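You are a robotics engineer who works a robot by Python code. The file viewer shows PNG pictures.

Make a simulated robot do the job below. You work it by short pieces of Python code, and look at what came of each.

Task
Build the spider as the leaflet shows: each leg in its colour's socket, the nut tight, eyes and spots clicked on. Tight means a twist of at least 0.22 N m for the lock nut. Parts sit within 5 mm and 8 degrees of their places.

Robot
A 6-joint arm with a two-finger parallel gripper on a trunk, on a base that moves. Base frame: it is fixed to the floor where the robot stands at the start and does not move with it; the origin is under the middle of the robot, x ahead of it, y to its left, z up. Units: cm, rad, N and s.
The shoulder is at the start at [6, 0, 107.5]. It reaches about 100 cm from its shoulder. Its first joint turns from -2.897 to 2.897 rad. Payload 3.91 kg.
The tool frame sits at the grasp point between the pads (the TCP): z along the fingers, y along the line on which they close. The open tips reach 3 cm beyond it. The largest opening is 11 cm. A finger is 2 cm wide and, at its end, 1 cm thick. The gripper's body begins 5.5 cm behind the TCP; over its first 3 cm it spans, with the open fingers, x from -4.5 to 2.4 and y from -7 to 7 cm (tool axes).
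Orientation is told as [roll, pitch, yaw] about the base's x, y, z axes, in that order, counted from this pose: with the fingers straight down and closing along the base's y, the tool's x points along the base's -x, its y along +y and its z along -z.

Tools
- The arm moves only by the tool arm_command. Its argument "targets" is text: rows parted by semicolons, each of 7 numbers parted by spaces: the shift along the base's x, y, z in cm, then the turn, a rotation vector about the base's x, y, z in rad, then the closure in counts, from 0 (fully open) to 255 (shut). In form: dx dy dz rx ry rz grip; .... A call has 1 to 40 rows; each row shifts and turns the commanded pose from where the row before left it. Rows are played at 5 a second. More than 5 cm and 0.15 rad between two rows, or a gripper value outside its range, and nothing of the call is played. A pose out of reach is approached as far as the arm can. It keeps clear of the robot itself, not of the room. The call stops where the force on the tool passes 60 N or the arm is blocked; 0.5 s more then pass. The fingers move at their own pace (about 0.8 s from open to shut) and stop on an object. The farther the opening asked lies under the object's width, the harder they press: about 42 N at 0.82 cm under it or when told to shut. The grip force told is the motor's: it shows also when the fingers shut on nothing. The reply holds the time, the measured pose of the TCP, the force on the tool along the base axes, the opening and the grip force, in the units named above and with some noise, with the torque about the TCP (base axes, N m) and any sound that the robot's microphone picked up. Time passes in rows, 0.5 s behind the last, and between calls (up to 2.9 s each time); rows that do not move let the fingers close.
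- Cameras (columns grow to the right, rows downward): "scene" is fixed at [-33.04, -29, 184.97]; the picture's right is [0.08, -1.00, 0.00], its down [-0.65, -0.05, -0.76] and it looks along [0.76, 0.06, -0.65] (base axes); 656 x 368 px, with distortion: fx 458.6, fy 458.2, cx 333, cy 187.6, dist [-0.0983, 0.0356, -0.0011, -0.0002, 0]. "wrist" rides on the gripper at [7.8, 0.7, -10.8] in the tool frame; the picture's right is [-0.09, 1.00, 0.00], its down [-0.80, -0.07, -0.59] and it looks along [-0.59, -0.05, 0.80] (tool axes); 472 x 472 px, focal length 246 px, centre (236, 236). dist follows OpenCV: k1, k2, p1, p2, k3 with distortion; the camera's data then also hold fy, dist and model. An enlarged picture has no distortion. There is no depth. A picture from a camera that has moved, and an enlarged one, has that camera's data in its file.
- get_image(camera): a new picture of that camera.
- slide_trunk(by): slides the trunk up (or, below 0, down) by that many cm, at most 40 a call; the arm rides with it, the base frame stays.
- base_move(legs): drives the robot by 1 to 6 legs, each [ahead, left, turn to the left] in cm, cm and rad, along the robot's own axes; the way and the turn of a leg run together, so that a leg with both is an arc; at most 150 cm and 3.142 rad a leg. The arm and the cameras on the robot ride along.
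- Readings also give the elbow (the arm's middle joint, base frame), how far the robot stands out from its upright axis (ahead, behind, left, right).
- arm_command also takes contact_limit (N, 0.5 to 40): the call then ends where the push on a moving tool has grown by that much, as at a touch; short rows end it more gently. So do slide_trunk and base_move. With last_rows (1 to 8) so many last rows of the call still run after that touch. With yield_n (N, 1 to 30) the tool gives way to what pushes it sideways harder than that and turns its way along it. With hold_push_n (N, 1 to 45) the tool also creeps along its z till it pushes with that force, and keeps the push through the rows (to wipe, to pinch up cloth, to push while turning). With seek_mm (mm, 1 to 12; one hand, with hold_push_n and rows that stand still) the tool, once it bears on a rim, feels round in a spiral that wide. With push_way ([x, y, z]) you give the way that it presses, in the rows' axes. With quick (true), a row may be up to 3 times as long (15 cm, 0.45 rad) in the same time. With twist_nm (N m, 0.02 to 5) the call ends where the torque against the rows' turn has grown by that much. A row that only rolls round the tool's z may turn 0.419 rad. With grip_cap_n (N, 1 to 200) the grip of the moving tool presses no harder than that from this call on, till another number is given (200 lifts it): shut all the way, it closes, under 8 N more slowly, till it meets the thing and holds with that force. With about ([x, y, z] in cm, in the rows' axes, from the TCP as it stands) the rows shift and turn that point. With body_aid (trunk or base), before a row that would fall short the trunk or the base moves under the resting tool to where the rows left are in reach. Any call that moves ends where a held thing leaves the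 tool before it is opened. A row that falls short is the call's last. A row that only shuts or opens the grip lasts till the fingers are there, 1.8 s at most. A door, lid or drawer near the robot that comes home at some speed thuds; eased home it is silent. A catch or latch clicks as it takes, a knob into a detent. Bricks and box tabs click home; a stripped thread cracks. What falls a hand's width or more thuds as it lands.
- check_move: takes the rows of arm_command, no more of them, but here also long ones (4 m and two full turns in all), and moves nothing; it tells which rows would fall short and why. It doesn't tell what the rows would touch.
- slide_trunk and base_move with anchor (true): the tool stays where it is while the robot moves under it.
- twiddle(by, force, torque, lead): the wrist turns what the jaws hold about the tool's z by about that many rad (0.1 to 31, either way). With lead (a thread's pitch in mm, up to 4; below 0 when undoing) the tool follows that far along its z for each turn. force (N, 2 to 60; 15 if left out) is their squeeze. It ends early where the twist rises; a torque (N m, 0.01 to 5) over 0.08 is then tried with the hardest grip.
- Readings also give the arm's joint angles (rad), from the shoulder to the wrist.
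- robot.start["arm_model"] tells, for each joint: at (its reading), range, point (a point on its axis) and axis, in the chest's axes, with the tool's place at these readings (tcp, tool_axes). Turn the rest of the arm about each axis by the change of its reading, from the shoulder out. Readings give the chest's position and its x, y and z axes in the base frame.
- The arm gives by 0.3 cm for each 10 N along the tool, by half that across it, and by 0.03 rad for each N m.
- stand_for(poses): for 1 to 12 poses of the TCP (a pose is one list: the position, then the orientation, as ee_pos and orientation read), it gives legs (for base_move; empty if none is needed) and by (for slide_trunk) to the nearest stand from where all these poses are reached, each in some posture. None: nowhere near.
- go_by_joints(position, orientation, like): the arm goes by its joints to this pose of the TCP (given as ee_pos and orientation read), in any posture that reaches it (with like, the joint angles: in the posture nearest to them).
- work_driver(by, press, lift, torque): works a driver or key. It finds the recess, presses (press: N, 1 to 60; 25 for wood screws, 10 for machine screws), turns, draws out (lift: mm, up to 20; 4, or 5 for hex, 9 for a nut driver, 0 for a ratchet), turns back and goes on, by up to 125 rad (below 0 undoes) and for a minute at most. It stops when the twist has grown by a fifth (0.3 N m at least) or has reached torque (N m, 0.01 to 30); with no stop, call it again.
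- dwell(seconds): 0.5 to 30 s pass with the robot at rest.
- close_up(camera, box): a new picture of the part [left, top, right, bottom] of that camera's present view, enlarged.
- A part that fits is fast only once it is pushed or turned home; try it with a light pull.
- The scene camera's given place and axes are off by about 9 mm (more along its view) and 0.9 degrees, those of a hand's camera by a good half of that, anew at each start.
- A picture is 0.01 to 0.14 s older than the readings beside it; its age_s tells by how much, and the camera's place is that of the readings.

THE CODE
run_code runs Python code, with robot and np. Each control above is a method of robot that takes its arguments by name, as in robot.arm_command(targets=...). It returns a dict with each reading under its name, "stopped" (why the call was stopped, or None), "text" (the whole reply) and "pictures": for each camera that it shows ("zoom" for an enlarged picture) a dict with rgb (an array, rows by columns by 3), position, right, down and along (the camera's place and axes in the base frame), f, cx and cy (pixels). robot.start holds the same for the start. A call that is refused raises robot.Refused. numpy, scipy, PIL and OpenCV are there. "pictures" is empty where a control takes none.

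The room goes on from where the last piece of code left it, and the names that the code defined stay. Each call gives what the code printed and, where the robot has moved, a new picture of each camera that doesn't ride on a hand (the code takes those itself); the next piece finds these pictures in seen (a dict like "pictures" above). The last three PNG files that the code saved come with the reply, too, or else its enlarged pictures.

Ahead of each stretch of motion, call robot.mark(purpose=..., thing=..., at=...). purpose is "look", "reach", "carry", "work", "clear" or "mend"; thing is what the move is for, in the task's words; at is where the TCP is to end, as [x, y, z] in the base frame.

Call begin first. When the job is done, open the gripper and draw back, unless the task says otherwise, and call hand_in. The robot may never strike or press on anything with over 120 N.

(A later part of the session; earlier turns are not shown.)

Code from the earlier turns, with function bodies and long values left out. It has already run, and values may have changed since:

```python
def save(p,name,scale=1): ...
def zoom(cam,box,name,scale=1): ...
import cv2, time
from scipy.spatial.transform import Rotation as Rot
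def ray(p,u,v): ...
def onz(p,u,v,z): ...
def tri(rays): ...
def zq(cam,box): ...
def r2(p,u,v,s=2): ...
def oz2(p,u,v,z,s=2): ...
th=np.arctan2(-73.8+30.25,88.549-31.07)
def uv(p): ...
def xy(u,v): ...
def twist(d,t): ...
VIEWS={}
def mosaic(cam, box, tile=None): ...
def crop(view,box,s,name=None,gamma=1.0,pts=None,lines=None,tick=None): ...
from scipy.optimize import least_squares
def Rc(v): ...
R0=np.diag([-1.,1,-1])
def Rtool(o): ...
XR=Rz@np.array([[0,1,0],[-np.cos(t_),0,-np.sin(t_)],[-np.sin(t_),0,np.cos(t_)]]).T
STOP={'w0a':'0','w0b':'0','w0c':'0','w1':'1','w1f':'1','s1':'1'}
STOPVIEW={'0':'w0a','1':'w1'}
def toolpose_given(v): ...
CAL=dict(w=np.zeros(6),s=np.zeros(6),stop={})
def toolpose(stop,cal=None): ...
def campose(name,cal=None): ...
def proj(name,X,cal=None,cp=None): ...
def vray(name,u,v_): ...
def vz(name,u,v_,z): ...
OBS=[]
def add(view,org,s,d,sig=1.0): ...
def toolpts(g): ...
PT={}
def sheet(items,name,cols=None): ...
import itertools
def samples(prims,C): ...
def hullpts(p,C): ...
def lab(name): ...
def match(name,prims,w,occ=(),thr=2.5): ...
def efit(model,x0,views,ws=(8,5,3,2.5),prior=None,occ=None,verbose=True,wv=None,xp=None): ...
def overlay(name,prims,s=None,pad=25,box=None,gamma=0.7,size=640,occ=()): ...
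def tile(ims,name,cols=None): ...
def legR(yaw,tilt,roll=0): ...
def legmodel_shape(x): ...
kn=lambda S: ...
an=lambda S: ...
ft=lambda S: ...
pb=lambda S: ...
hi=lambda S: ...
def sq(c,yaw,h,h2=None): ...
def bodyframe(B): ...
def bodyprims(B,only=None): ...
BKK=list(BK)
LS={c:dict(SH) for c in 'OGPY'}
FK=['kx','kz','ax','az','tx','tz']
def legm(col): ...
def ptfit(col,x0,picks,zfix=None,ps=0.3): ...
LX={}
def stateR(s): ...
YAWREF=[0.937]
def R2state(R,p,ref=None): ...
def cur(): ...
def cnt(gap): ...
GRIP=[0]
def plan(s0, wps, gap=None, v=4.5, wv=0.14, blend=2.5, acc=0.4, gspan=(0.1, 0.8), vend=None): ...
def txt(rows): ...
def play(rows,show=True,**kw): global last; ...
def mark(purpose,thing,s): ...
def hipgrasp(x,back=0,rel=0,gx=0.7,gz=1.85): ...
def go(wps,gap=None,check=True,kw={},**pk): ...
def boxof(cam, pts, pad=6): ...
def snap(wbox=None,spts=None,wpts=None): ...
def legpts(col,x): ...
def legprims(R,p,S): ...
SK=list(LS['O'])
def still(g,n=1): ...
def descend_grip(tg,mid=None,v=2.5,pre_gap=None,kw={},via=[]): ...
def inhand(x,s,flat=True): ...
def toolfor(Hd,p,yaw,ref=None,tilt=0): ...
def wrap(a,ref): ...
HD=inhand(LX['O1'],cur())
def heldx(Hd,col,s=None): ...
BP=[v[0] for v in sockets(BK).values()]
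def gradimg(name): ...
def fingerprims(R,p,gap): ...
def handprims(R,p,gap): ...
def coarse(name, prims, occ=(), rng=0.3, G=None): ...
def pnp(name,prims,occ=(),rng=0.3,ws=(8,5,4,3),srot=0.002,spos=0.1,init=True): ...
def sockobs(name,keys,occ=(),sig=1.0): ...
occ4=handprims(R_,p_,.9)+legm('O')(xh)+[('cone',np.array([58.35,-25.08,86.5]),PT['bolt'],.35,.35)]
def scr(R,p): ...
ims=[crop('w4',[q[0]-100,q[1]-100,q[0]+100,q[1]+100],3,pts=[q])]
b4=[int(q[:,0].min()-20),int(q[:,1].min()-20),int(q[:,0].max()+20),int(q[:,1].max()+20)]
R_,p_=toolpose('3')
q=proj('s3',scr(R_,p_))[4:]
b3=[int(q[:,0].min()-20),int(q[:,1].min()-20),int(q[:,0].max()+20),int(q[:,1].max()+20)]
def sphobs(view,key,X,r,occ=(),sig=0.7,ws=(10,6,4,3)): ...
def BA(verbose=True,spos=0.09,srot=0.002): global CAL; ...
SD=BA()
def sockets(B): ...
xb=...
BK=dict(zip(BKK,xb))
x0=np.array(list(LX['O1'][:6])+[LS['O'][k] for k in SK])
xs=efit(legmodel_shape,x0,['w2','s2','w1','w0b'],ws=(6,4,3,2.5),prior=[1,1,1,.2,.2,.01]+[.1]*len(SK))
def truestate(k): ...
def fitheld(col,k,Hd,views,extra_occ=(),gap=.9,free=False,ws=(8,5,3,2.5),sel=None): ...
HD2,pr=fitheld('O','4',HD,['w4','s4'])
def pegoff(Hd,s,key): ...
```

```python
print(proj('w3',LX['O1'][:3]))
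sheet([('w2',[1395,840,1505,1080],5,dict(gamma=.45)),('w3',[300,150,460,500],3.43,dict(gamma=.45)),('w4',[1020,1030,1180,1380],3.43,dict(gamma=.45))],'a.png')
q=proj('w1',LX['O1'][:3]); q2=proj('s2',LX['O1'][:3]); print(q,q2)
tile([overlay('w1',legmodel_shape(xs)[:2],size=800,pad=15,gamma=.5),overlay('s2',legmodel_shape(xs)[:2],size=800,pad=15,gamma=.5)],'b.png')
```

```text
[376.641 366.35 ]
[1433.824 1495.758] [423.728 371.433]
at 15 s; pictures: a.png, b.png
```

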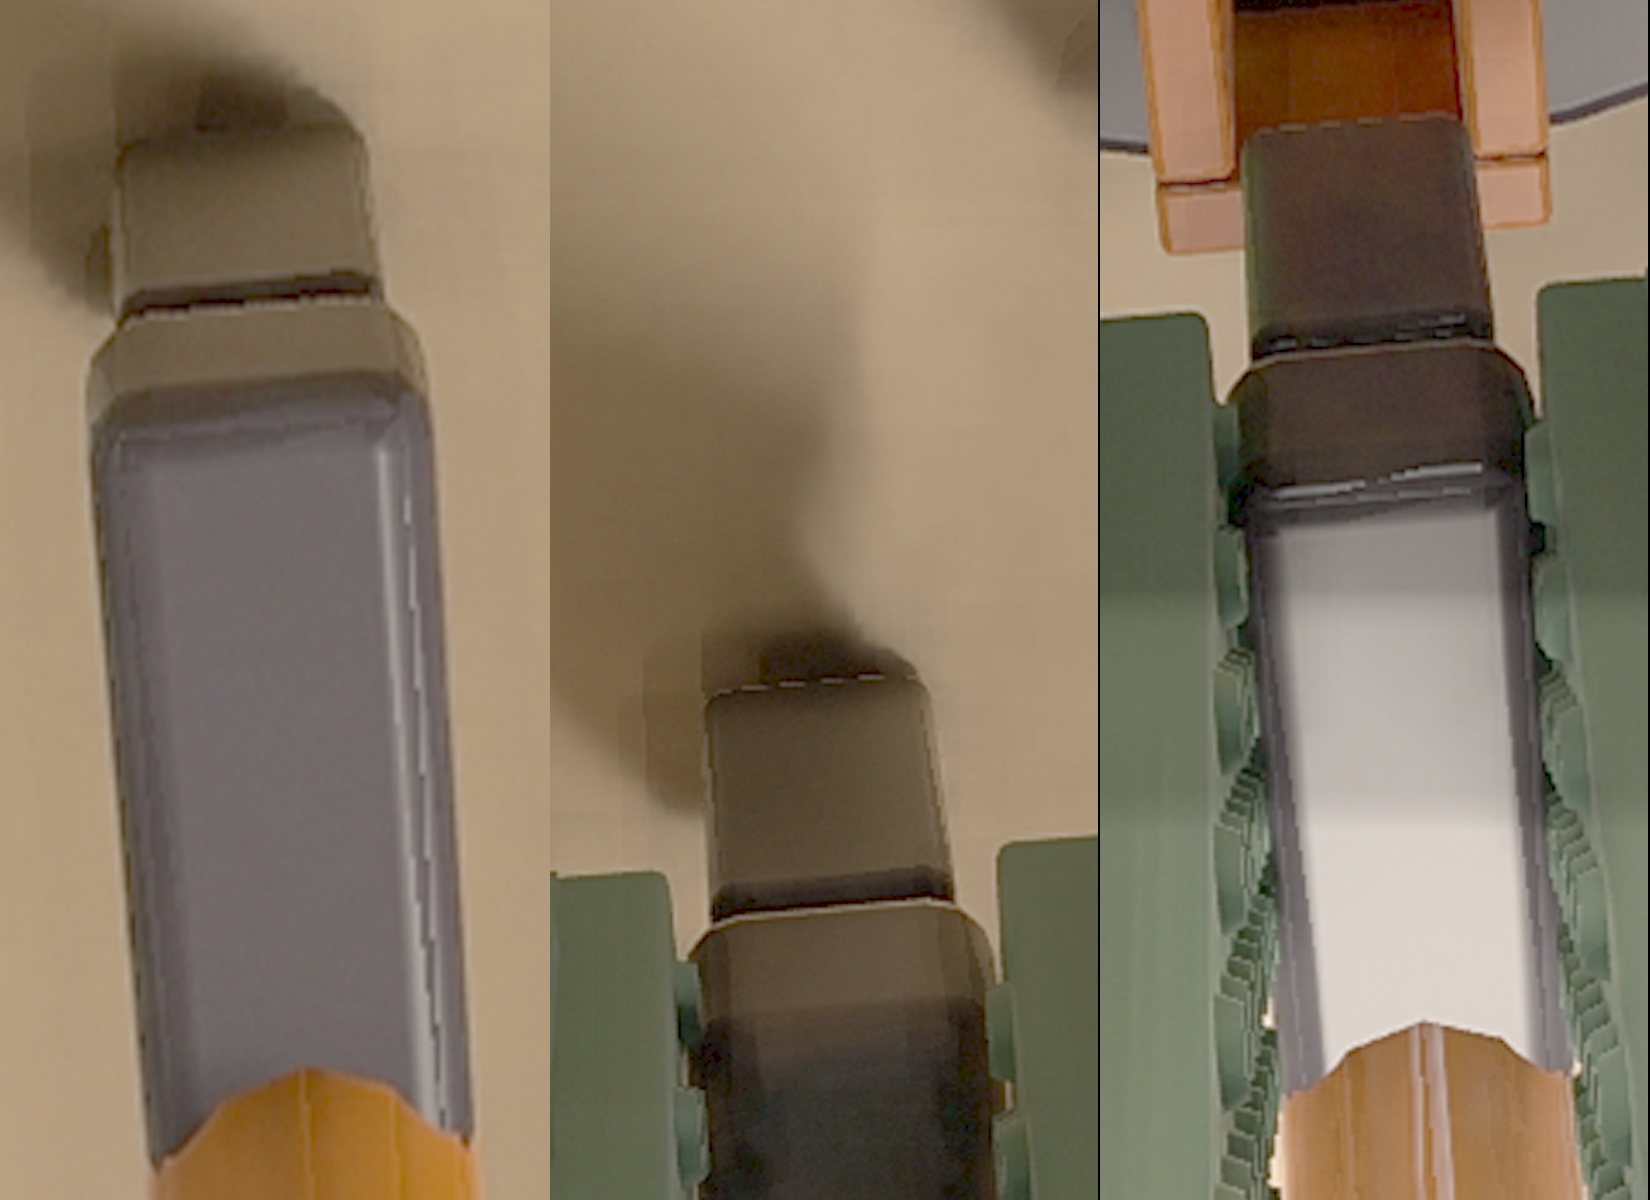

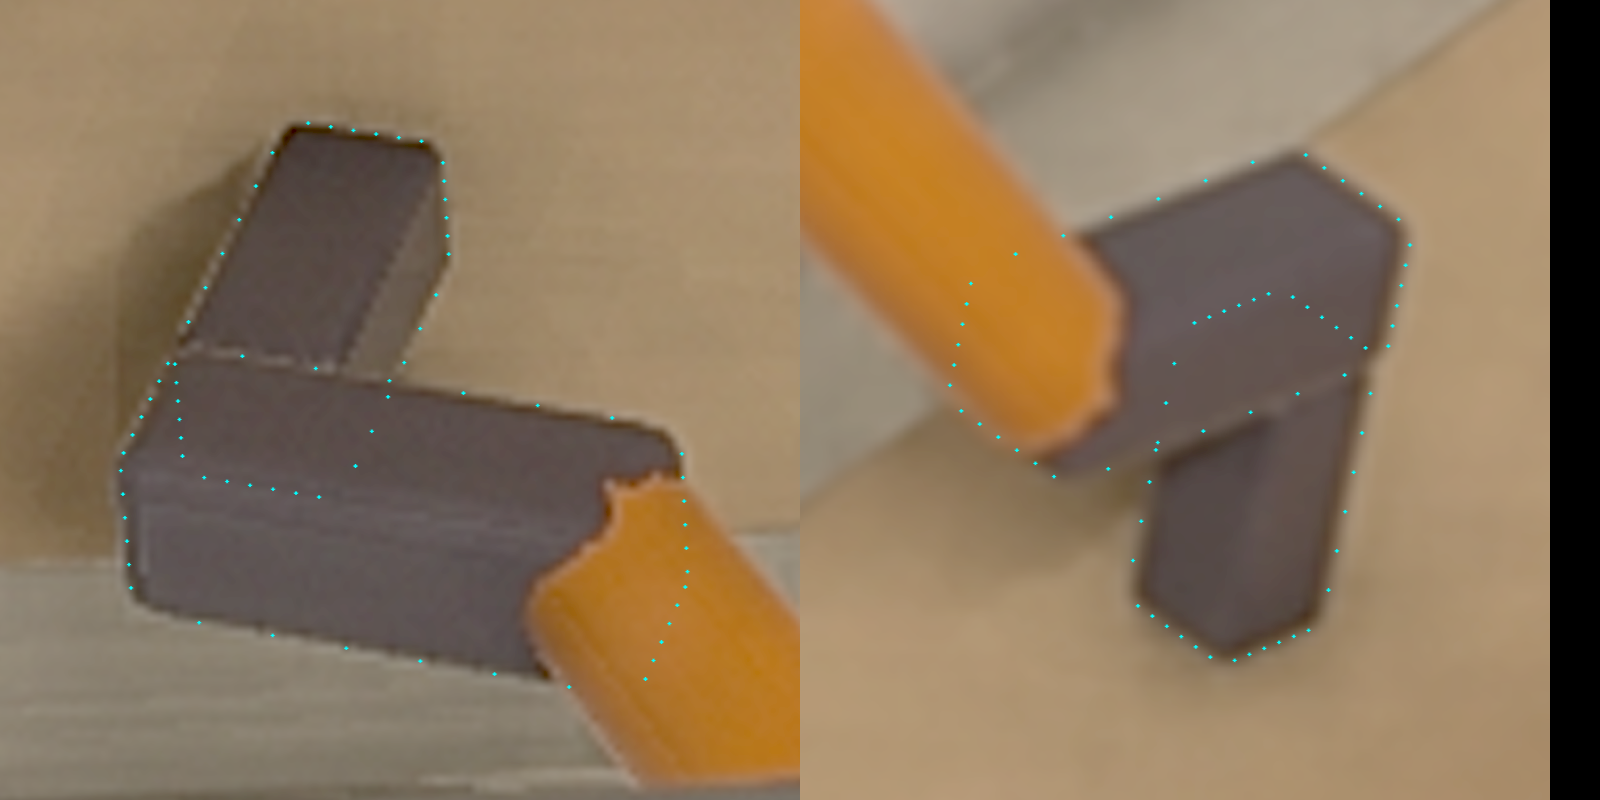

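```python
def solve(Pm,edges,resid,ws=(5,3,2.5),verbose=True,nfev=10):
    # Pm: name->(start, prior mean, prior sd); edges: (view, fn(P)->prims, occ, weight); resid: fn(P,cal)->list. Names 'w','s','stop:k' are calibration.
    keys=list(Pm); sz=[len(np.atleast_1d(Pm[k][0])) for k in keys]; ix=np.cumsum([0]+sz)
    cat=lambda j:np.concatenate([np.broadcast_to(np.array(Pm[k][j],float),(n,)) for k,n in zip(keys,sz)])
    x,mu,sd=cat(0).copy(),cat(1),cat(2)
    def un(x):
        Pd={k:x[ix[i]:ix[i+1]] for i,k in enumerate(keys)}; st=dict(CAL['stop']); st.update({k[5:]:v for k,v in Pd.items() if k.startswith('stop:')})
        return Pd,dict(w=Pd.get('w',CAL['w']),s=Pd.get('s',CAL['s']),stop=st)
    for w in ws:
        Pd,cal=un(x); CAL.update(cal)
        ms=[match(v,fn(Pd,cal),w*(1 if v[0]=='w' else .7),occ) for v,fn,occ,_ in edges]
        def f(x,split=False):
            Pd,cal=un(x); r=[]
            for (v,fn,occ,wt0),(idx,q,n,wt) in zip(edges,ms):
                cp=campose(v,cal); e=np.sum((proj(v,samples(fn(Pd,cal),cp[1])[0][idx],cp=cp)-q)*n,1); c=max(.6,w/4)
                r.append(e if split else np.sign(e)*np.sqrt(np.log1p((e/c)**2)+1e-12)*c*wt*wt0)
            r.append(np.array(resid(Pd,cal),float).ravel())
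            if split: return r
            return np.concatenate(r+[(x-mu)/sd])
        s=least_squares(f,x,x_scale='jac',max_nfev=nfev,diff_step=None); x=s.x
    Pd,cal=un(x); CAL.update(cal); sg=np.sqrt(np.diag(np.linalg.pinv(s.jac.T@s.jac)))
    if verbose:
        r=f(x,True); print('  edges',[(e[0],len(a),round(float(np.median(np.abs(a))),2) if len(a) else 0) for e,a in zip(edges,r)]); print('  pts',np.round(r[-1],1))
    return Pd,{k:sg[ix[i]:ix[i+1]] for i,k in enumerate(keys)}
def stopprior(k):
    v=VIEWS[STOPVIEW[k]]; rd=v.get('read',robot.start); R,p=toolpose_given(v)
    e=np.concatenate([Rot.from_matrix(Rtool(rd['orientation'])@R.T).as_rotvec(),np.array(rd['ee_pos'])-p])/2
    return (CAL['stop'].get(k,e),e,[.0014]*3+[.065]*3)
Apt=lambda S:np.array([-S['pw']+.02,0,.025]); Bpt=lambda S:np.array([S['h0']+.01,0,S['pl']+.08]); Cpt=lambda S,cx:np.array([cx,0,S['pl']+S['hh']])
def heldpose(h,k,cal):
    R,p=toolpose(k,cal); return R@R0@Rot.from_euler('ZYX',h[3:]).as_matrix(),p+R@h[:3]
shp=lambda Pd:dict(zip(SK,Pd['sh']))
stand=lambda Pd,cal:legprims(legR(*Pd['x'][3:]),Pd['x'][:3],shp(Pd))
held=lambda k:(lambda Pd,cal:legprims(*heldpose(Pd['h'],k,cal),shp(Pd)))
body=lambda Pd,cal:bodyprims(dict(BK,x=Pd['b'][0],y=Pd['b'][1],z=Pd['b'][2],yaw=Pd['b'][3]))
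SCR={('T:%s%d'%(a,i+1)):np.array([sx*2.311,y,-6.398]) for a,sx in(('s',1),('b',-1)) for i,y in enumerate((-4.61,-2.529,2.529,4.61))}
def res1(Pd,cal):
    S=shp(Pd); r=[]; Rs,ps=legR(*Pd['x'][3:]),Pd['x'][:3]
    for v,(R,p),org,s,picks in (('w2',(Rs,ps),(1395,840),5,[(240,133),(255,308),(308,1068)]),('w3',heldpose(Pd['h'],'3',cal),(300,150),3.43,[(267,682),(283,908)]),('w4',heldpose(Pd['h'],'4',cal),(1020,1030),3.43,[(255,123),(270,347),(325,1021)])):
        for L,q in zip((Apt(S),Bpt(S),Cpt(S,Pd['cx'][0])),picks): r+=list((proj(v,p+R@L,cal)-(np.array(org)+np.array(q)/s))/.7)
    for o in OBS:
        if o[1] in SCR and o[0][0]=='s': R,p=toolpose(STOP[o[0]],cal); r+=list((proj(o[0],p+R@SCR[o[1]],cal)-o[2:4])/.6)
    return r
R3,p3=toolpose('3'); R4,p4=toolpose('4')
sv=[dict(zip(SK,xs[6:]))[k] for k in SK]; bv=[BK[k] for k in('x','y','z','yaw')]
Pm={'sh':(sv,sv,.1),'x':(xs[:6],list(xs[:5])+[0],[1,1,1,.1,.1,.005]),'h':([.45,0,4.95,0,0,0],[.5,0,5,0,0,0],[.3,.03,.3,.01,.03,.01]),'cx':([1.5],[1.5],.5),'b':(bv,bv,[.2,.2,.2,.01])}
Pm.update({'stop:'+k:stopprior(k) for k in '1234'}); Pm['s']=(CAL['s'],CAL['s'],[.0012]*3+[.16]*3)
t0=time.time()
Pd,sg=solve(Pm,[('s2',stand,(),1),('w1',stand,handprims(*toolpose('1'),11),1),('w2',lambda Pd,cal:stand(Pd,cal)[1:],[legmodel_shape(xs)[0]],.5),('s3',held('3'),handprims(R3,p3,.9),1),('s4',held('4'),handprims(R4,p4,.9),1),('w4',body,occ4,.4),('w1',body,(),.4),('s1',body,(),.5),('w2',body,(),.4)],res1)
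print(time.time()-t0)
print({k:(round(float(a),2),round(float(b),2)) for k,a,b in zip(SK,Pd['sh'],sg['sh'])})
for k in Pd:
    if k!='sh': print(k,Pd[k],sg[k])
BK.update(zip(('x','y','z','yaw'),Pd['b'])); HD2=(R0@Rot.from_euler('ZYX',Pd['h'][3:]).as_matrix(),Pd['h'][:3]); pegoff(HD2,truestate('4'),'Om')
pr=held('4')(Pd,CAL)
tile([overlay('w4',pr[:3]+bodyprims(BK,['Om']),size=1100,box=[960,950,1240,1420],gamma=.5),overlay('s4',pr+bodyprims(BK,['Om']),size=1100,pad=40)],'a.png')
```

```text
edges [('s2', 123, 0.17), ('w1', 59, 0.16), ('w2', 66, 0.4), ('s3', 105, 0.15), ('s4', 71, 0.2), ('w4', 431, 0.34), ('w1', 480, 0.11), ('s1', 478, 0.17), ('w2', 55, 0.43)]
  pts [-0.  -0.  -0.6 -0.2 -0.3  0.8 -0.7  0.1  0.3 -0.1 -0.1 -0.1  1.3  0.6 -0.4 -0.6 -0.   0.6 -0.5  0.4  0.5  0.2 -0.1 -1.4  0.   0.1  0.3  0.   0.2  0.3  0.2  0.   0.6
 -0.   0.6  0.5]
67.36346125602722
{'pw': (0.37, 0.01), 'pl': (1.73, 0.02), 'h0': (-0.38, 0.02), 'h1': (2.06, 0.03), 'hw': (0.48, 0.01), 'hh': (0.92, 0.03), 'fx': (1.94, 0.07), 'fz': (2.34, 0.07), 'fr': (0.64, 0.01), 'kx': (6.25, 0.04), 'kz': (6.82, 0.04), 'kr': (0.76, 0.01), 'ax': (10.62, 0.03), 'az': (2.09, 0.06), 'ar': (0.6, 0.02), 'tx': (12.51, 0.03), 'tz': (-3.85, 0.06), 'tr': (0.28, 0.01), 't0': (0.51, 0.01), 'f0': (0.48, 0.01), 'f2': (0.54, 0.01)}
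x [66.569 -8.014 81.011  2.485  0.321  0.   ] [0.037 0.036 0.043 0.002 0.005 0.002]
h [ 0.373 -0.018  4.962  0.002  0.002 -0.009] [0.011 0.004 0.023 0.001 0.006 0.002]
cx [1.632] [0.018]
b [ 58.3   -25.104  88.109  -2.228] [0.035 0.032 0.036 0.001]
stop:1 [-0.001  0.001  0.    -0.012  0.004 -0.029] [0.001 0.001 0.001 0.037 0.033 0.036]
stop:2 [ 0.001  0.    -0.001  0.047 -0.013 -0.016] [0.001 0.001 0.001 0.039 0.034 0.037]
stop:3 [-0.001 -0.001 -0.     0.05  -0.014 -0.046] [0.001 0.001 0.001 0.051 0.036 0.051]
stop:4 [ 0.001 -0.     0.001  0.084  0.067  0.111] [0.001 0.001 0.001 0.035 0.032 0.036]
s [-0.001  0.005 -0.006  0.206 -0.407  0.532] [0.001 0.001 0.001 0.085 0.084 0.085]
  peg in socket frame [0.163 0.033 0.986] angles zyx [ 0.09  -0.122 -0.596]
at 15 s; pictures: a.png
```

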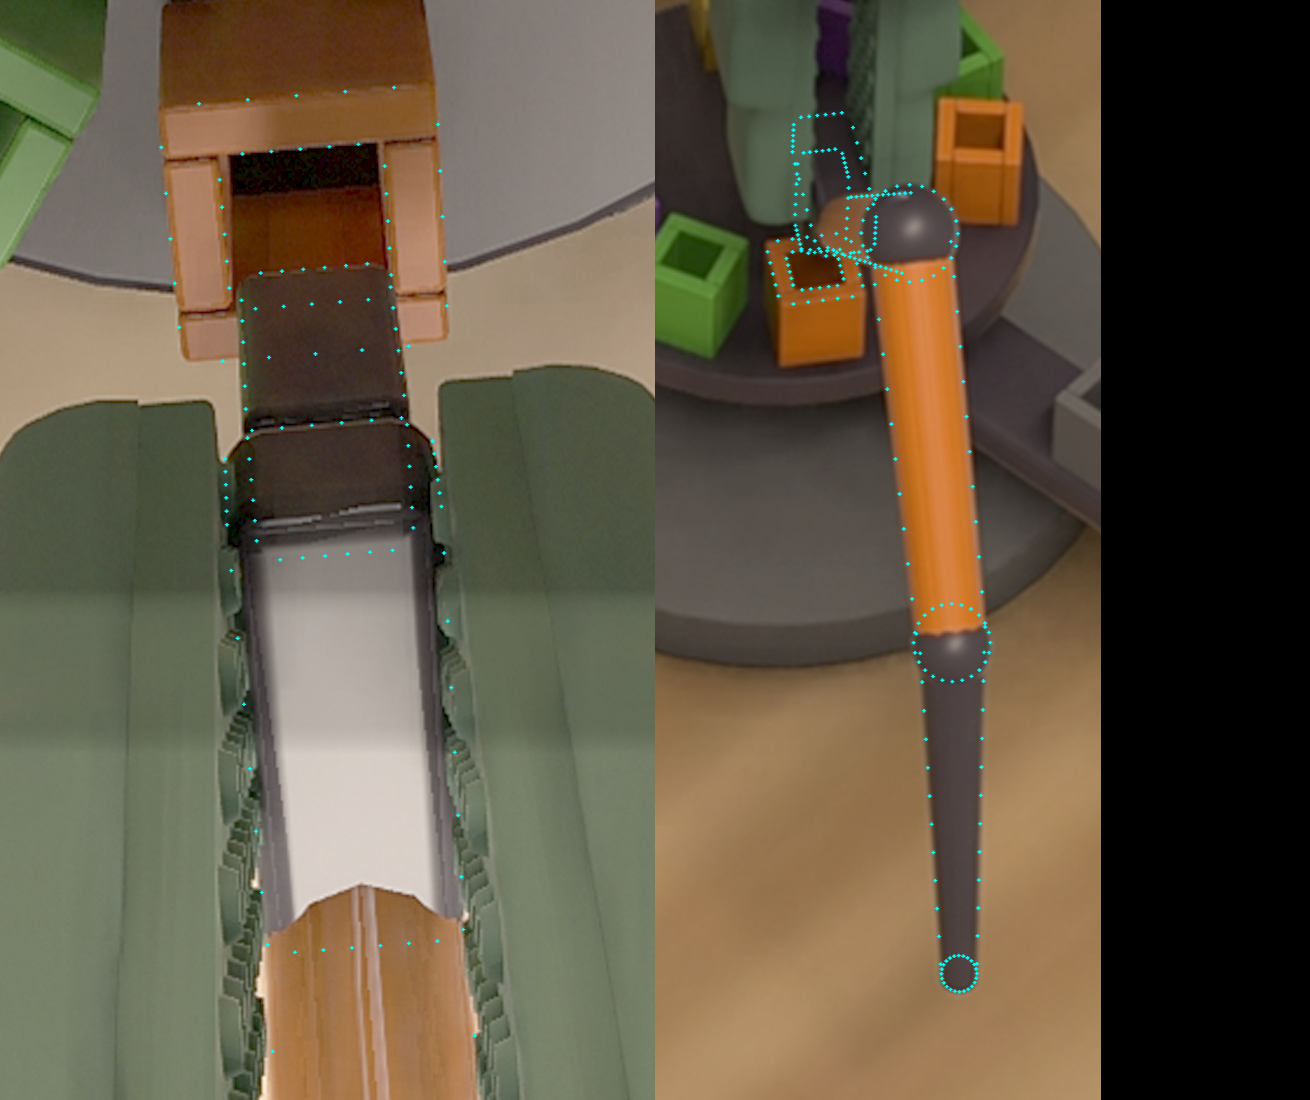

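```python
S_=shp(Pd)
for c in LS: LS[c].update({k:float(S_[k]) for k in SK if k not in FK})
LS['O'].update({k:float(S_[k]) for k in FK}); CX=1.632
def insert(s,Hd,c,yw,depth,lim=4.,extra=0.25,rot=True,fast=0.3,slow=0.12,**kw):
    # s: true tool state; brings the held part's origin over c (rim centre) and down by depth, ending at a touch
    Rt=stateR(s); p=s[:3]+Rt@Hd[1]; h=p[2]-c[2]; rv=Rot.from_matrix(legR(yw,0,0)@(Rt@Hd[0]).T).as_rotvec() if rot else np.zeros(3)
    d=np.array([c[0],c[1],p[2]])-(s[:3]+Rot.from_rotvec(rv).as_matrix()@Rt@Hd[1]); g=GRIP[0]; n=max(2,int(np.ceil(np.linalg.norm(d)/.4)),int(np.ceil((h-.4)/.6)))
    dz=max(h-0.4,0); rows=[list(d/n+[0,0,-dz/n])+list(rv/n)+[g] for _ in range(n)]; z=h-dz
    while z>-depth-extra:
        st=slow if z>-0.2 else (fast if z>-depth+.5 else (.15 if z>-depth+.25 else .08)); st=0.18 if z>0.3 else st
        rows.append([0,0,-st,0,0,0,g]); z-=st
    print('  insert d',d,'rot',np.degrees(rv),'h',round(h,2),'rows',len(rows))
    r=play(rows+still(g,2),contact_limit=lim,**kw); s1=cur(); print('  went',s[2]-(s1[2]+r['ee_pos'][2])/2,'of',h+depth); return r
c,yw,_,_=sockets(BK)['Om']
r=insert(truestate('4'),HD2,c,yw,1.6); print(r['text'])
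vs=snap(wbox=[100,30,400,280],spts=list(legpts('O',heldx(HD2,'O')))+BP+[cur()[:3]+[0,0,9]])
k=STOP[vs[0]]; R_,p_=toolpose(k); BOLT=('cone',np.array([BK['x'],BK['y'],86.5]),np.array([BK['x'],BK['y'],93.65]),.35,.35)
pnp(vs[0],bodyprims(BK),handprims(R_,p_,.9)+legprims(R_@HD2[0],p_+R_@HD2[1],LS['O'])+[BOLT]); pegoff(HD2,truestate(k),'Om')
R_,p_=toolpose(k); pr=legprims(R_@HD2[0],p_+R_@HD2[1],LS['O'])
tile([overlay(vs[0],pr[:2]+bodyprims(BK,['Om','Gm']),size=900,pad=80,gamma=.5),overlay(vs[1],pr+bodyprims(BK,['Om']),size=900,pad=60)],'a.png')
```

```text
insert d [ 0.127  0.12  -0.001] rot [-0.547 -0.266 -0.089] h 0.99 rows 17
t 18.9 stop stopped in row 15: the force on the tool changed by as much as was asked; the commanded pose now lies on the row's line, as far along as the tool got ee [54.67, -26.05, 91.41] [0.01, 0.004, -2.891] F [-0.9, -0.3, -0.8] T [0.01, 0.05, -0.02] gap 0.86 41.8 q [-0.435, 0.782, 0.0, 1.595, -0.01, 0.771, -2.012] ["joints allow a turn about the tool's z of: [4.887, -0.873]", "stopped in row 15: the force on the tool changed by as much as was asked; the commanded pose now lies on the row's line, as far along as the tool got"]
  went 2.5935678056120963 of 2.5858429468330884
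clock: 18.9
ee_pos: [54.67, -26.05, 91.41]
orientation: [0.01, 0.004, -2.891]
wrist_force: [-0.9, -0.3, -0.8]
wrist_torque: [0.01, 0.05, -0.02]
finger_gap: 0.86
grasp_force: 41.8
joint angles: [-0.435, 0.782, 0.0, 1.595, -0.01, 0.771, -2.012]
elbow: [43.9, -45.5, 141.65]
joints allow a turn about the tool's z of: [4.887, -0.873]
trunk travel left (down, up): [-49.0, 5.0]
robot x, y, heading: [34.87, -76.35, 0.939]
stands out: [60.5, 28.0, 28.0, 28.0]
chest position: [35.05, -76.58, 107.49]
chest axes: [[0.5922, 0.8058, -0.0011], [-0.8058, 0.5922, -0.0007], [0.0001, 0.0013, 1.0]]
stopped in row 15: the force on the tool changed by as much as was asked; the commanded pose now lies on the row's line, as far along as the tool got
snap ['w5', 's5']
  pnp w5 n 371 med 0.37 rot [-0.144  0.055 -1.022] pos [ 0.006  0.064 -0.028]
  peg in socket frame [-0.055 -0.027 -1.579] angles zyx [0.084 0.224 0.117]
at 19 s; pictures: scene, a.png
```

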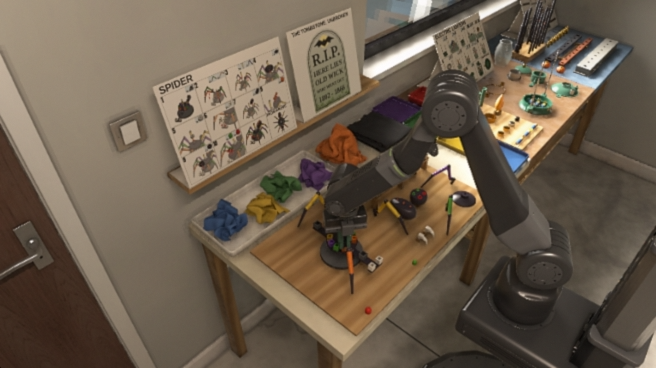

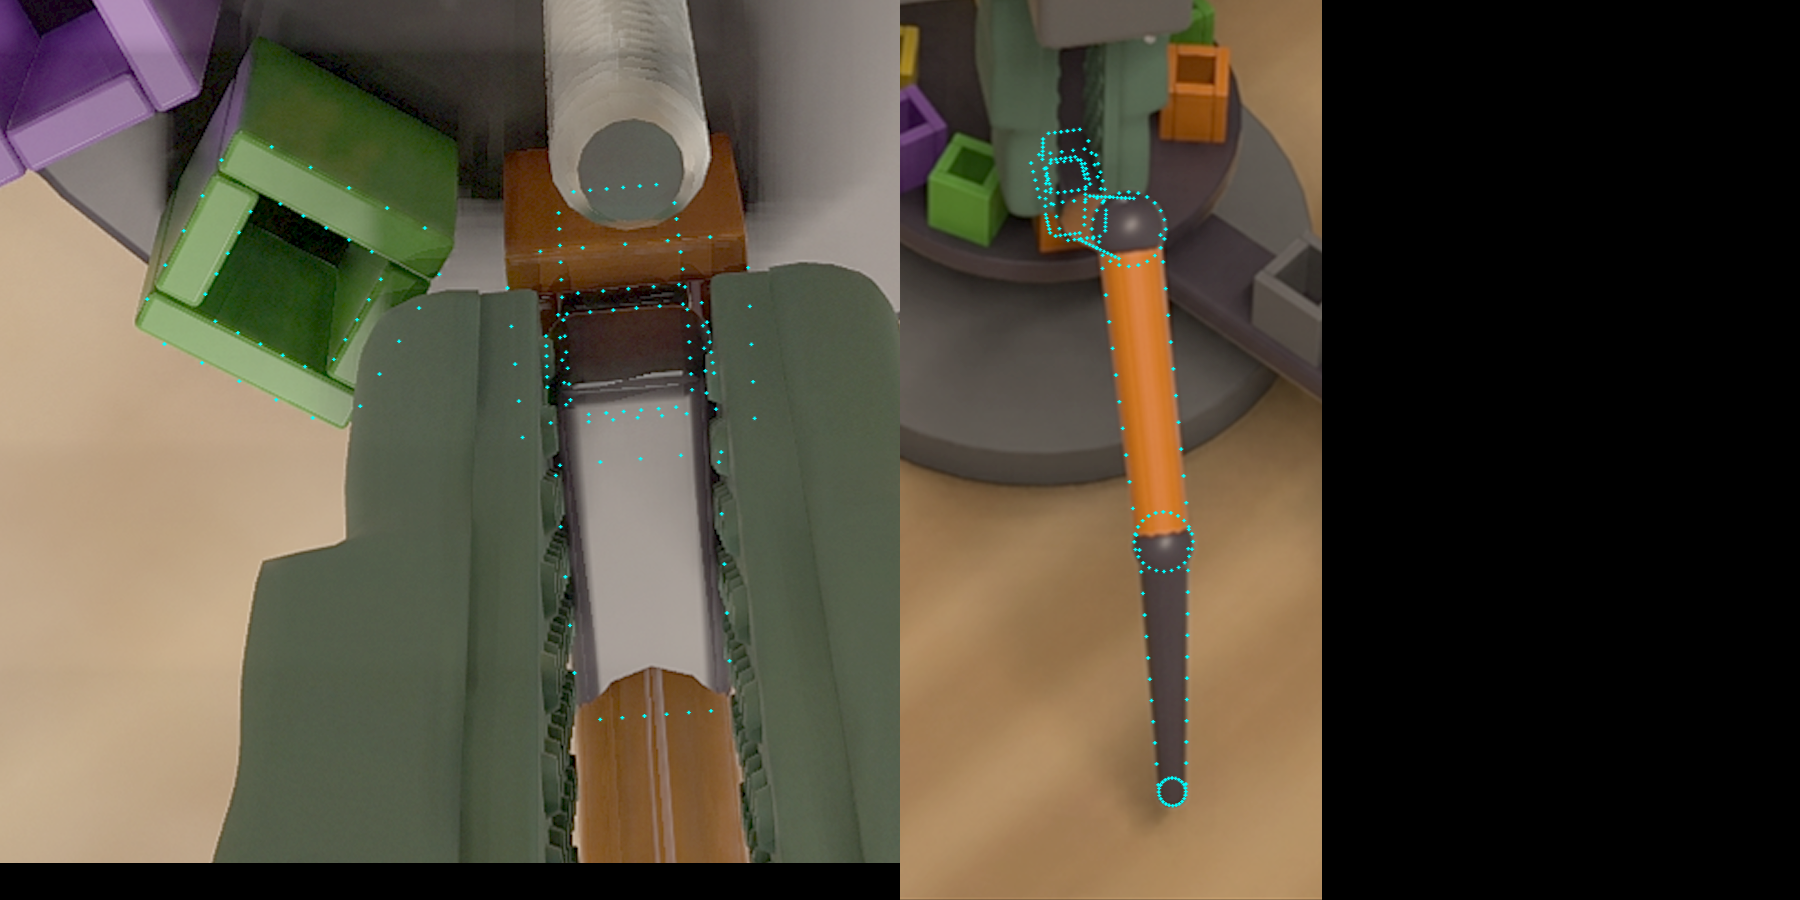

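```python
def vheight(view,top,bot,ztop):
    Pt=vz(view,*top,ztop); o,d=vray(view,*bot); X,_=tri([(Pt,np.array([0,0,1.])),(o,d)]); return ztop-X[2]
f6=lambda a,b:(500+a/6,580+b/6); f3=lambda a,b:(1030+a/3,880+b/3)
print([round(vheight('s1',f6(*a),f6(*b),88.109),2) for a,b in(((700,966),(695,1107)),((880,943),(875,1086)),((556,936),(549,1092)),((1032,661),(1027,798)))])
print([round(vheight('w1',f3(*a),f3(*b),88.109),2) for a,b in(((340,281),(362,213)),((840,255),(860,183)),((417,911),(442,830)),((940,881),(945,802)))])
print('head',vheight('sB',(383,255),(382,275),87.1),'fang',vheight('sB',(433,319),(432.3,341),87.1))
```

```text
[np.float64(1.66), np.float64(1.69), np.float64(1.84), np.float64(1.62)]
[np.float64(1.52), np.float64(1.74), np.float64(1.56), np.float64(1.52)]
head 1.4180974166160638 fang 1.554372141421922
at 19 s; pictures: none, as the robot has not moved
```

```python
mark('work','orange leg',cur())
r=play([[0,0,-.1,0,0,0,255]]*5+still(255,2),contact_limit=10)
LS['G'].update(kx=5.45,kz=6.6,ax=8.74,az=1.8,tx=10,tz=-4.2); 
x=ptfit('G',[79.25,-34.85,86.2,np.radians(53),0,0],[('w1',kn,349/.75,1191/.75),('sR',kn,349/2,158/2),('w0c',kn,211/2,614/2),('sR',an,238/2,247/2),('sR',ft,101,195),('w1',hi,410+150/4,1280+205/4),('sR',hi,200+435/8,145+305/8),('w0c',hi,25+82/6.4,150+365/6.4)])
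LX['G1']=x=efit(legm('G'),x,['w1','sR','w0c'],ws=(6,4,3,2.5),prior=[1,1,1,.2,.03,.02]+[.3]*6,occ={'w1':handprims(*toolpose('1'),11),'w0c':handprims(*toolpose('0'),11)})
print('G1',x[:3],uv(x),np.degrees(x[3:6]),x[6:],'foot',x[:3]+legR(*x[3:6])@[x[10],0,x[11]])
LS['G'].update(zip(FK,x[6:])); LS['P'].update(zip(FK,x[6:]))
ZB=80.88
x=ptfit('G',[79.2,-58.3,81,np.radians(175),.4,0],[('s1',kn,1268,436),('s1',an,1261,547),('s1',ft,1246,663),('s1',pb,1241,520)],ZB,ps=.1)
LX['G2']=x=efit(legm('G'),x,['s1'],ws=(6,4,3,2.5),prior=[1,1,.01,.2,.01,.003]+[.05]*6)
print('G2',x[:3],uv(x),np.degrees(x[3:6]),x[6:],'foot',x[:3]+legR(*x[3:6])@[x[10],0,x[11]])
x=ptfit('P',[93.2,-61.5,81,np.radians(104),.4,0],[('s1',kn,1254,253),('s1',an,1157,307),('s1',ft,1088,379),('s1',pb,1235+240/8,295+525/8),('s1',hi,1235+470/8,295+260/8)],ZB,ps=.3)
LX['P2']=x=efit(legm('P'),x,['s1'],ws=(6,4,3,2.5),prior=[1,1,.01,.2,.02,.003]+[.1]*6)
print('P2',x[:3],uv(x),np.degrees(x[3:6]),x[6:],'foot',x[:3]+legR(*x[3:6])@[x[10],0,x[11]])
tile([overlay('sR',legm('G')(LX['G1'])),overlay('s1',legm('G')(LX['G2'])),overlay('s1',legm('P')(LX['P2']))],'a.png')
R_,p_=toolpose('1'); Rw,pw_=campose('w1')
hb=[('box',pw_+Rw@[0,0,-1.3],Rw,np.array([1.7,1.7,1.3]))]
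tile([overlay('s1',hb,box=[740,200,960,400],size=800)],'b.png')
```

```text
t 20.4 stop stopped in row 5: the force on the tool changed by as much as was asked; the commanded pose now lies on the row's line, as far along as the tool got ee [54.67, -26.05, 91.41] [0.011, 0.004, -2.894] F [-1.3, 0.0, 0.2] T [-0.03, 0.05, 0.0] gap 0.86 41.1 q [-0.435, 0.782, 0.0, 1.595, -0.01, 0.771, -2.012] ["joints allow a turn about the tool's z of: [4.887, -0.873]", "stopped in row 5: the force on the tool changed by as much as was asked; the commanded pose now lies on the row's line, as far along as the tool got"]
  fit {'w1': (53, 0.6), 'sR': (113, 0.28), 'w0c': (58, 0.46)}
G1 [ 79.283 -34.893  86.05 ] [41.232 25.415] [52.849  0.43   0.184] [ 5.473  6.612  8.867  1.751 10.073 -4.236] foot [ 85.374 -26.831  81.89 ]
  fit {'s1': (93, 0.19)}
G2 [ 79.573 -58.477  81.016] [55.706  6.792] [175.247  23.461   0.239] [ 5.441  6.656  8.883  1.717 10.134 -4.217] foot [ 68.634 -57.586  81.182]
  fit {'s1': (128, 0.16)}
P2 [ 93.691 -61.519  81.009] [68.797 12.894] [103.7    22.304  -0.009] [ 5.3    6.709  8.801  1.711 10.15  -4.206] foot [ 91.09  -50.845  80.97 ]
at 20 s; pictures: scene, a.png, b.png
```

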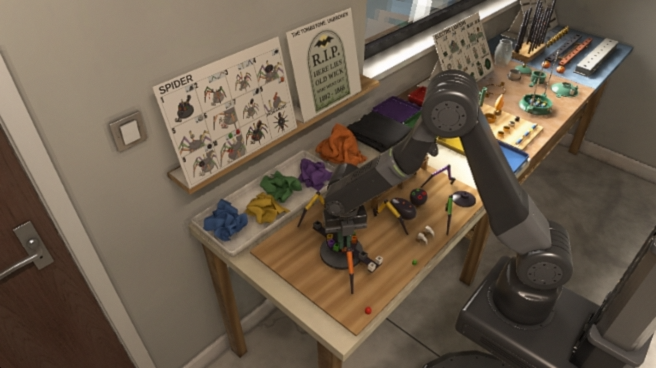

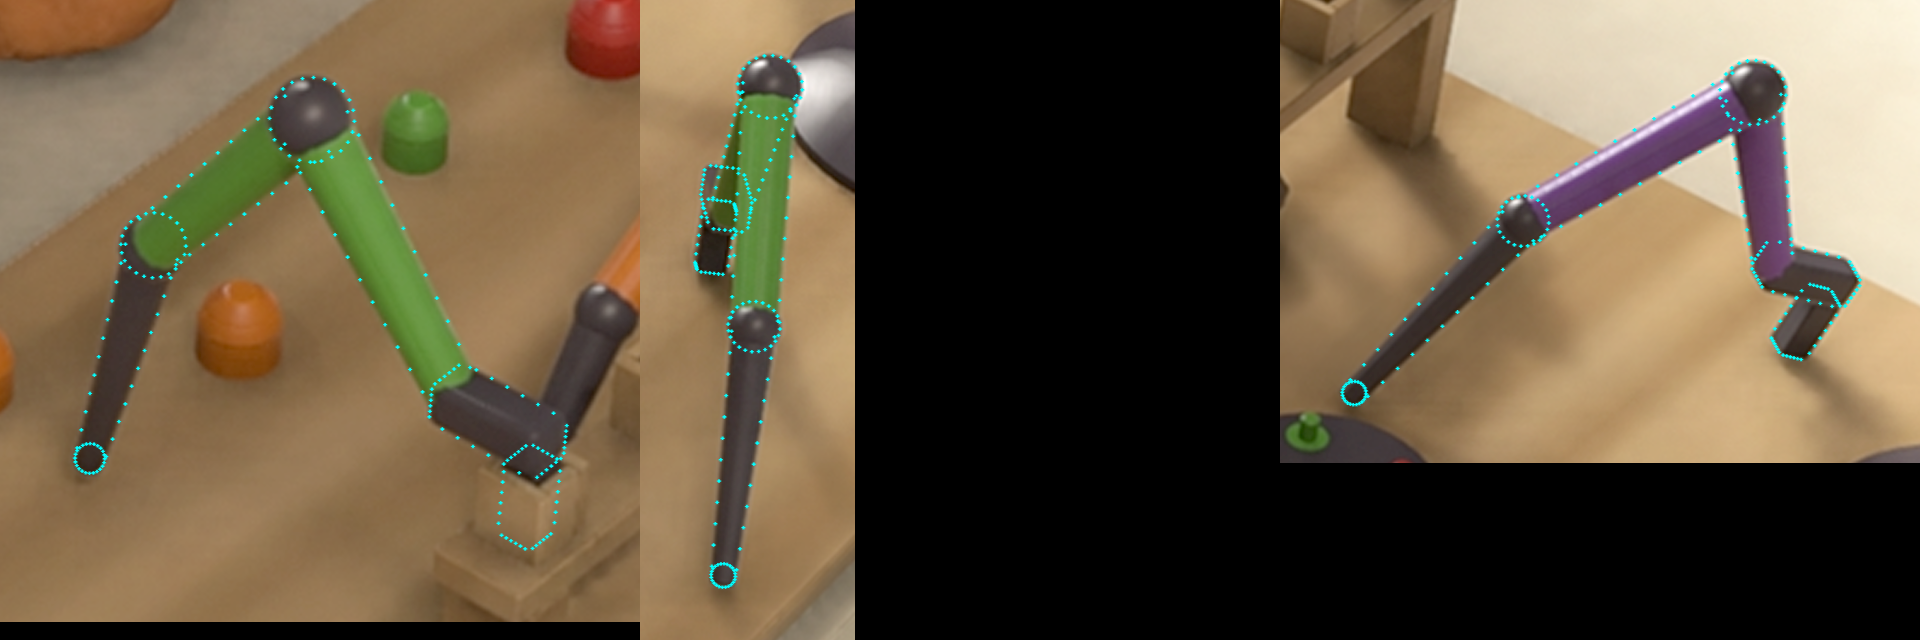

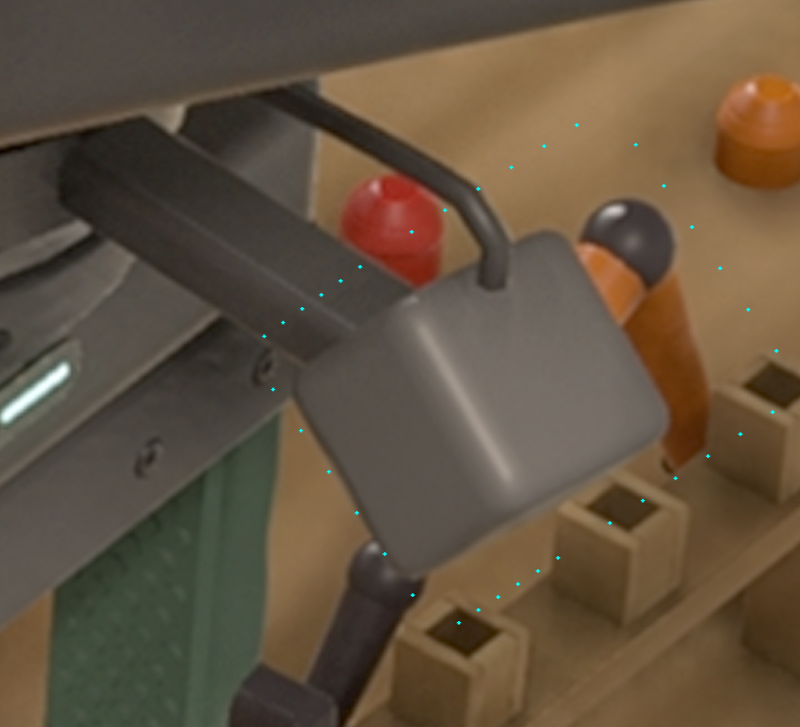

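```python
def sdf(p,X):
    if p[0]=='box': d=np.abs((X-p[1])@p[2])-p[3]; return np.linalg.norm(np.maximum(d,0),axis=1)+np.minimum(d.max(1),0)
    if p[0]=='sph': return np.linalg.norm(X-p[1],axis=1)-p[2]
    if p[0]=='cone':
        a,b=p[1],p[2]; t=np.clip((X-a)@(b-a)/((b-a)@(b-a)),0,1); return np.linalg.norm(X-a-np.outer(t,b-a),axis=1)-(p[3]+t*(p[4]-p[3]))
    if p[0]=='cyl':
        d=np.stack([np.linalg.norm((X-p[1])[:,:2],axis=1)-p[2],np.abs(X[:,2]-p[1][2])-p[3]],1); return np.linalg.norm(np.maximum(d,0),axis=1)+np.minimum(d.max(1),0)
def boxpts(c,h,st):
    g=[np.linspace(-a,a,max(2,int(np.ceil(2*a/st))+1)) for a in h]; G=np.array(list(itertools.product(*g))); return G[(np.abs(np.abs(G)-h)<1e-9).any(1)]+c
_F1=boxpts([0,.5,1.75],[1,.5,1.25],.25); _F2=boxpts([0,.9,-2.5],[1,.9,3.0],.4)
_B=np.concatenate([boxpts([0,0,-9],[2.5,7,3.5],.7),boxpts([-3.5,0,-7.5],[1,1.6,2],.6),boxpts([0,0,-1.3],[1.4,1.4,1.4],.5)@XR.T+[7.8,0.06,-11.5],boxpts([5,0,-13],[2.5,.8,.8],.6),boxpts([0,0,-18],[5,5,6],1.5)])
def handpts(gap):
    F=np.concatenate([_F1,_F2])+[0,gap/2,0]; return np.concatenate([F,F*[1,-1,1],_B])
def primpts(prs):
    o=[]
    for p in prs:
        if p[0]=='box': o.append(boxpts([0,0,0],p[3],.3)@p[2].T+p[1])
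        elif p[0]=='sph': o.append(p[1]+p[2]*np.array([v for v in itertools.product((-1,0,1),repeat=3) if any(v)])/np.linalg.norm([v for v in itertools.product((-1,0,1),repeat=3) if any(v)],axis=1)[:,None])
        elif p[0]=='cone':
            for t in np.linspace(0,1,14): o.append(p[1]+t*(p[2]-p[1])+(p[3]+t*(p[4]-p[3]))*np.vstack([np.eye(3),-np.eye(3)]))
    return np.concatenate(o)
OBST={}
def RZ(a): return Rot.from_euler('z',a).as_matrix()
def setbody():
    c=np.array([BK['x'],BK['y'],0]); OBST['bolt']=[('cone',c+[0,0,86.5],c+[0,0,93.4],.33,.33)]
    OBST['body']=[('cyl',c+[0,0,86.2],4.7,.35),('cyl',c+[0,0,81.5],6.6,.6),('box',c+[0,0,85.2]+RZ(BK['yaw'])@[1.2,0,0],RZ(BK['yaw']),np.array([12.1,1,.3]))]+[('box',v[0]-[0,0,.8],RZ(v[1]),np.array([v[3],v[3],.8])) for v in sockets(BK).values()]
setbody()
OBST['board']=[('box',np.array([70,-35,ZB-5]),np.eye(3),np.array([45,45,5.]))]
g1=LX['G1']; ru=RZ(th)
OBST['rack']=[('box',g1[:3]+ru@[14,0,-.3],ru,np.array([15.2,1.1,.3]))]+[('box',g1[:3]+ru@[4*i,0,.8],ru,np.array([.75,.75,.8])) for i in range(8)]+[('box',g1[:3]+ru@[14*i,0,-3],ru,np.array([.6,1.1,2.5])) for i in range(3)]
LX['P1']=np.array(list(g1[:3]+ru@[28,0,0])+list(g1[3:6])+[LS['P'][k] for k in FK])
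LS['Y'].update(kx=6.2,kz=6.8,ax=10.4,az=2.0,tx=12.2,tz=-3.9)
for n in LX:
    if n!='O1': OBST[n]=legm(n[0])(LX[n])
def placed(key): c,yw,_,_=sockets(BK)[key]; return legprims(legR(yw,-.01,0),c-[0,0,1.6],LS[key[0]])
OBST['Om']=placed('Om')
OBST['abd']=[('cone',np.array([72.9,-45.0,85.6]),np.array([75.6,-41.5,85.6]),3,3)]
OBST['head']=[('sph',np.array([79.5,-48.3,85.6]),3.0)]
OBST['cap']=[('cyl',np.array([85.5,-65,81.5]),4.2,.6),('cyl',np.array([85.5,-65,82.7]),1.5,1)]
def clearance(s0,rows,gap,heldp=None,skip=(),sub=3,top=4):
    Hp=handpts(gap); Hp=Hp if heldp is None else np.concatenate([Hp,heldp]); R=stateR(s0); p=s0[:3].copy(); best={}
    for i,rw in enumerate(rows):
        for _ in range(sub):
            p=p+np.array(rw[:3])/sub; R=Rot.from_rotvec(np.array(rw[3:6])/sub).as_matrix()@R; X=Hp@R.T+p
            X=X[X[:,2]<99]
            if len(X)==0: continue
            for k,prs in OBST.items():
                if k in skip: continue
                d=min(sdf(q,X).min() for q in prs)
                if d<best.get(k,(99,))[0]: best[k]=(round(float(d),2),i)
    o=sorted(best.items(),key=lambda a:a[1])[:top]; print('  clearance',o,'of',len(rows)); return o
def release_go(wps,gap,opn=1.6,side=0.,dry=False,skip=(),rise=None,**pk):
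    s0=cur(); sh=stateR(s0)@[0,side,0]; rows=[list(sh)+[0,0,0,cnt(opn)]]+still(cnt(opn),1); g=GRIP[0]; GRIP[0]=cnt(opn); s1=s0+[*sh,0,0,0]
    rows+=plan(s1,[s1+[0,0,rise,0,0,0]]+wps,gap,gspan=(0.35,.8),**pk); GRIP[0]=g
    clearance(s1,rows[2:],opn,skip=skip); c=robot.check_move(targets=txt(rows[:40]))['text']
    if 'every row is in reach' not in c: print('CHECK:',c); raise RuntimeError('check')
    if dry: return
    r=play(rows); YAWREF[0]=wps[-1][3]; s=cur(); print('rows',len(rows),'err',(s-wps[-1])[:3],np.degrees((s-wps[-1])[3:])); return r
tg=hipgrasp(LX['G2'],gx=.65,gz=1.9); pre=hipgrasp(LX['G2'],6,gx=.65,gz=1.9)
clearance(pre,plan(pre,[tg]),2.2)
release_go([pre+[0,0,6,0,0,0],pre],2.2,rise=9,dry=True)
```

```text
clearance [('G2', (0.61, 2)), ('board', (1.74, 2)), ('P2', (1.96, 2)), ('cap', (2.48, 2))] of 3
  clearance [('Om', (0.29, 0)), ('body', (0.96, 0)), ('bolt', (2.63, 1)), ('G2', (3.21, 14))] of 15
at 20 s; pictures: scene
```

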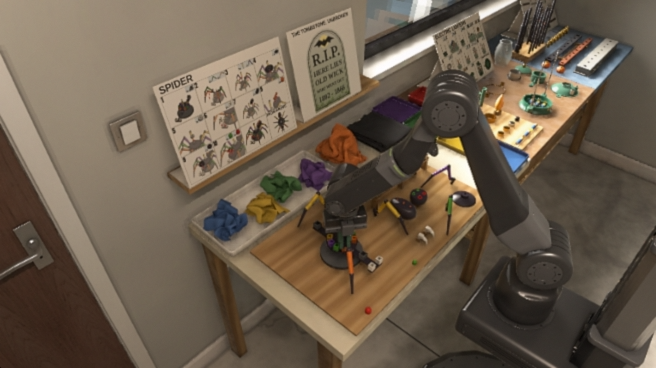

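```python
def leave(thing,nxt,ntg,wps,gap,opn=1.6,side=0.,rise=9,skip=(),**pk):
    # let go and rise, then flow on to the next thing
    s0=cur(); sh=stateR(s0)@[0,side,0]; g=GRIP[0]; GRIP[0]=cnt(opn); s1=s0+[*sh,0,0,0]
    rows=plan(s1,[s1+[0,0,rise,0,0,0]]+wps,gap,gspan=(0.35,.8),**pk); GRIP[0]=g
    o=clearance(s1,rows,opn,skip=skip); c=robot.check_move(targets=txt([list(sh)+[0,0,0,cnt(opn)]]+rows[:39]))['text']
    if 'every row is in reach' not in c: print('CHECK:',c); raise RuntimeError('check')
    if o and o[0][1][0]<-0.1: raise RuntimeError('clearance')
    mark('clear',thing,s1); play([list(sh)+[0,0,0,cnt(opn)]],show=False)
    mark('reach',nxt,ntg); r=play(rows); YAWREF[0]=wps[-1][3]; s=cur(); print('rows',len(rows),'err',(s-wps[-1])[:3],np.degrees((s-wps[-1])[3:])); return r
leave('orange leg','green leg',tg,[pre+[0,0,6,0,0,0],pre],2.2)
vs=snap(spts=list(legpts('G',LX['G2']))+list(legpts('P',LX['P2']))+[pre[:3]+[0,0,9]]+BP)
k=STOP[vs[0]]; CAL['stop'][k]=stopprior(k)[1]
save(VIEWS[vs[0]],'a.png',0.55); tile([overlay(vs[0],legm('G')(LX['G2']),size=900),overlay(vs[1],legm('G')(LX['G2'])+placed('Om'),size=1200)],'b.png')
```

```text
clearance [('Om', (0.29, 0)), ('body', (0.96, 0)), ('bolt', (2.63, 1)), ('G2', (3.21, 14))] of 15
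t 25.1 stop None ee [83.45, -58.64, 91.2] [-0.001, -0.411, 3.057] F [0.2, 0.4, -0.1] T [-0.02, -0.01, 0.0] gap 2.19 0.0 q [0.588, 0.897, 0.0, 1.381, 0.18, 1.246, -2.8] ["joints allow a turn about the tool's z of: [5.76, -0.175]"]
rows 15 err [-0.106  0.1    0.107] [-0.034  0.23  -0.056]
snap ['w6', 's6']
at 25 s; pictures: scene, a.png
```

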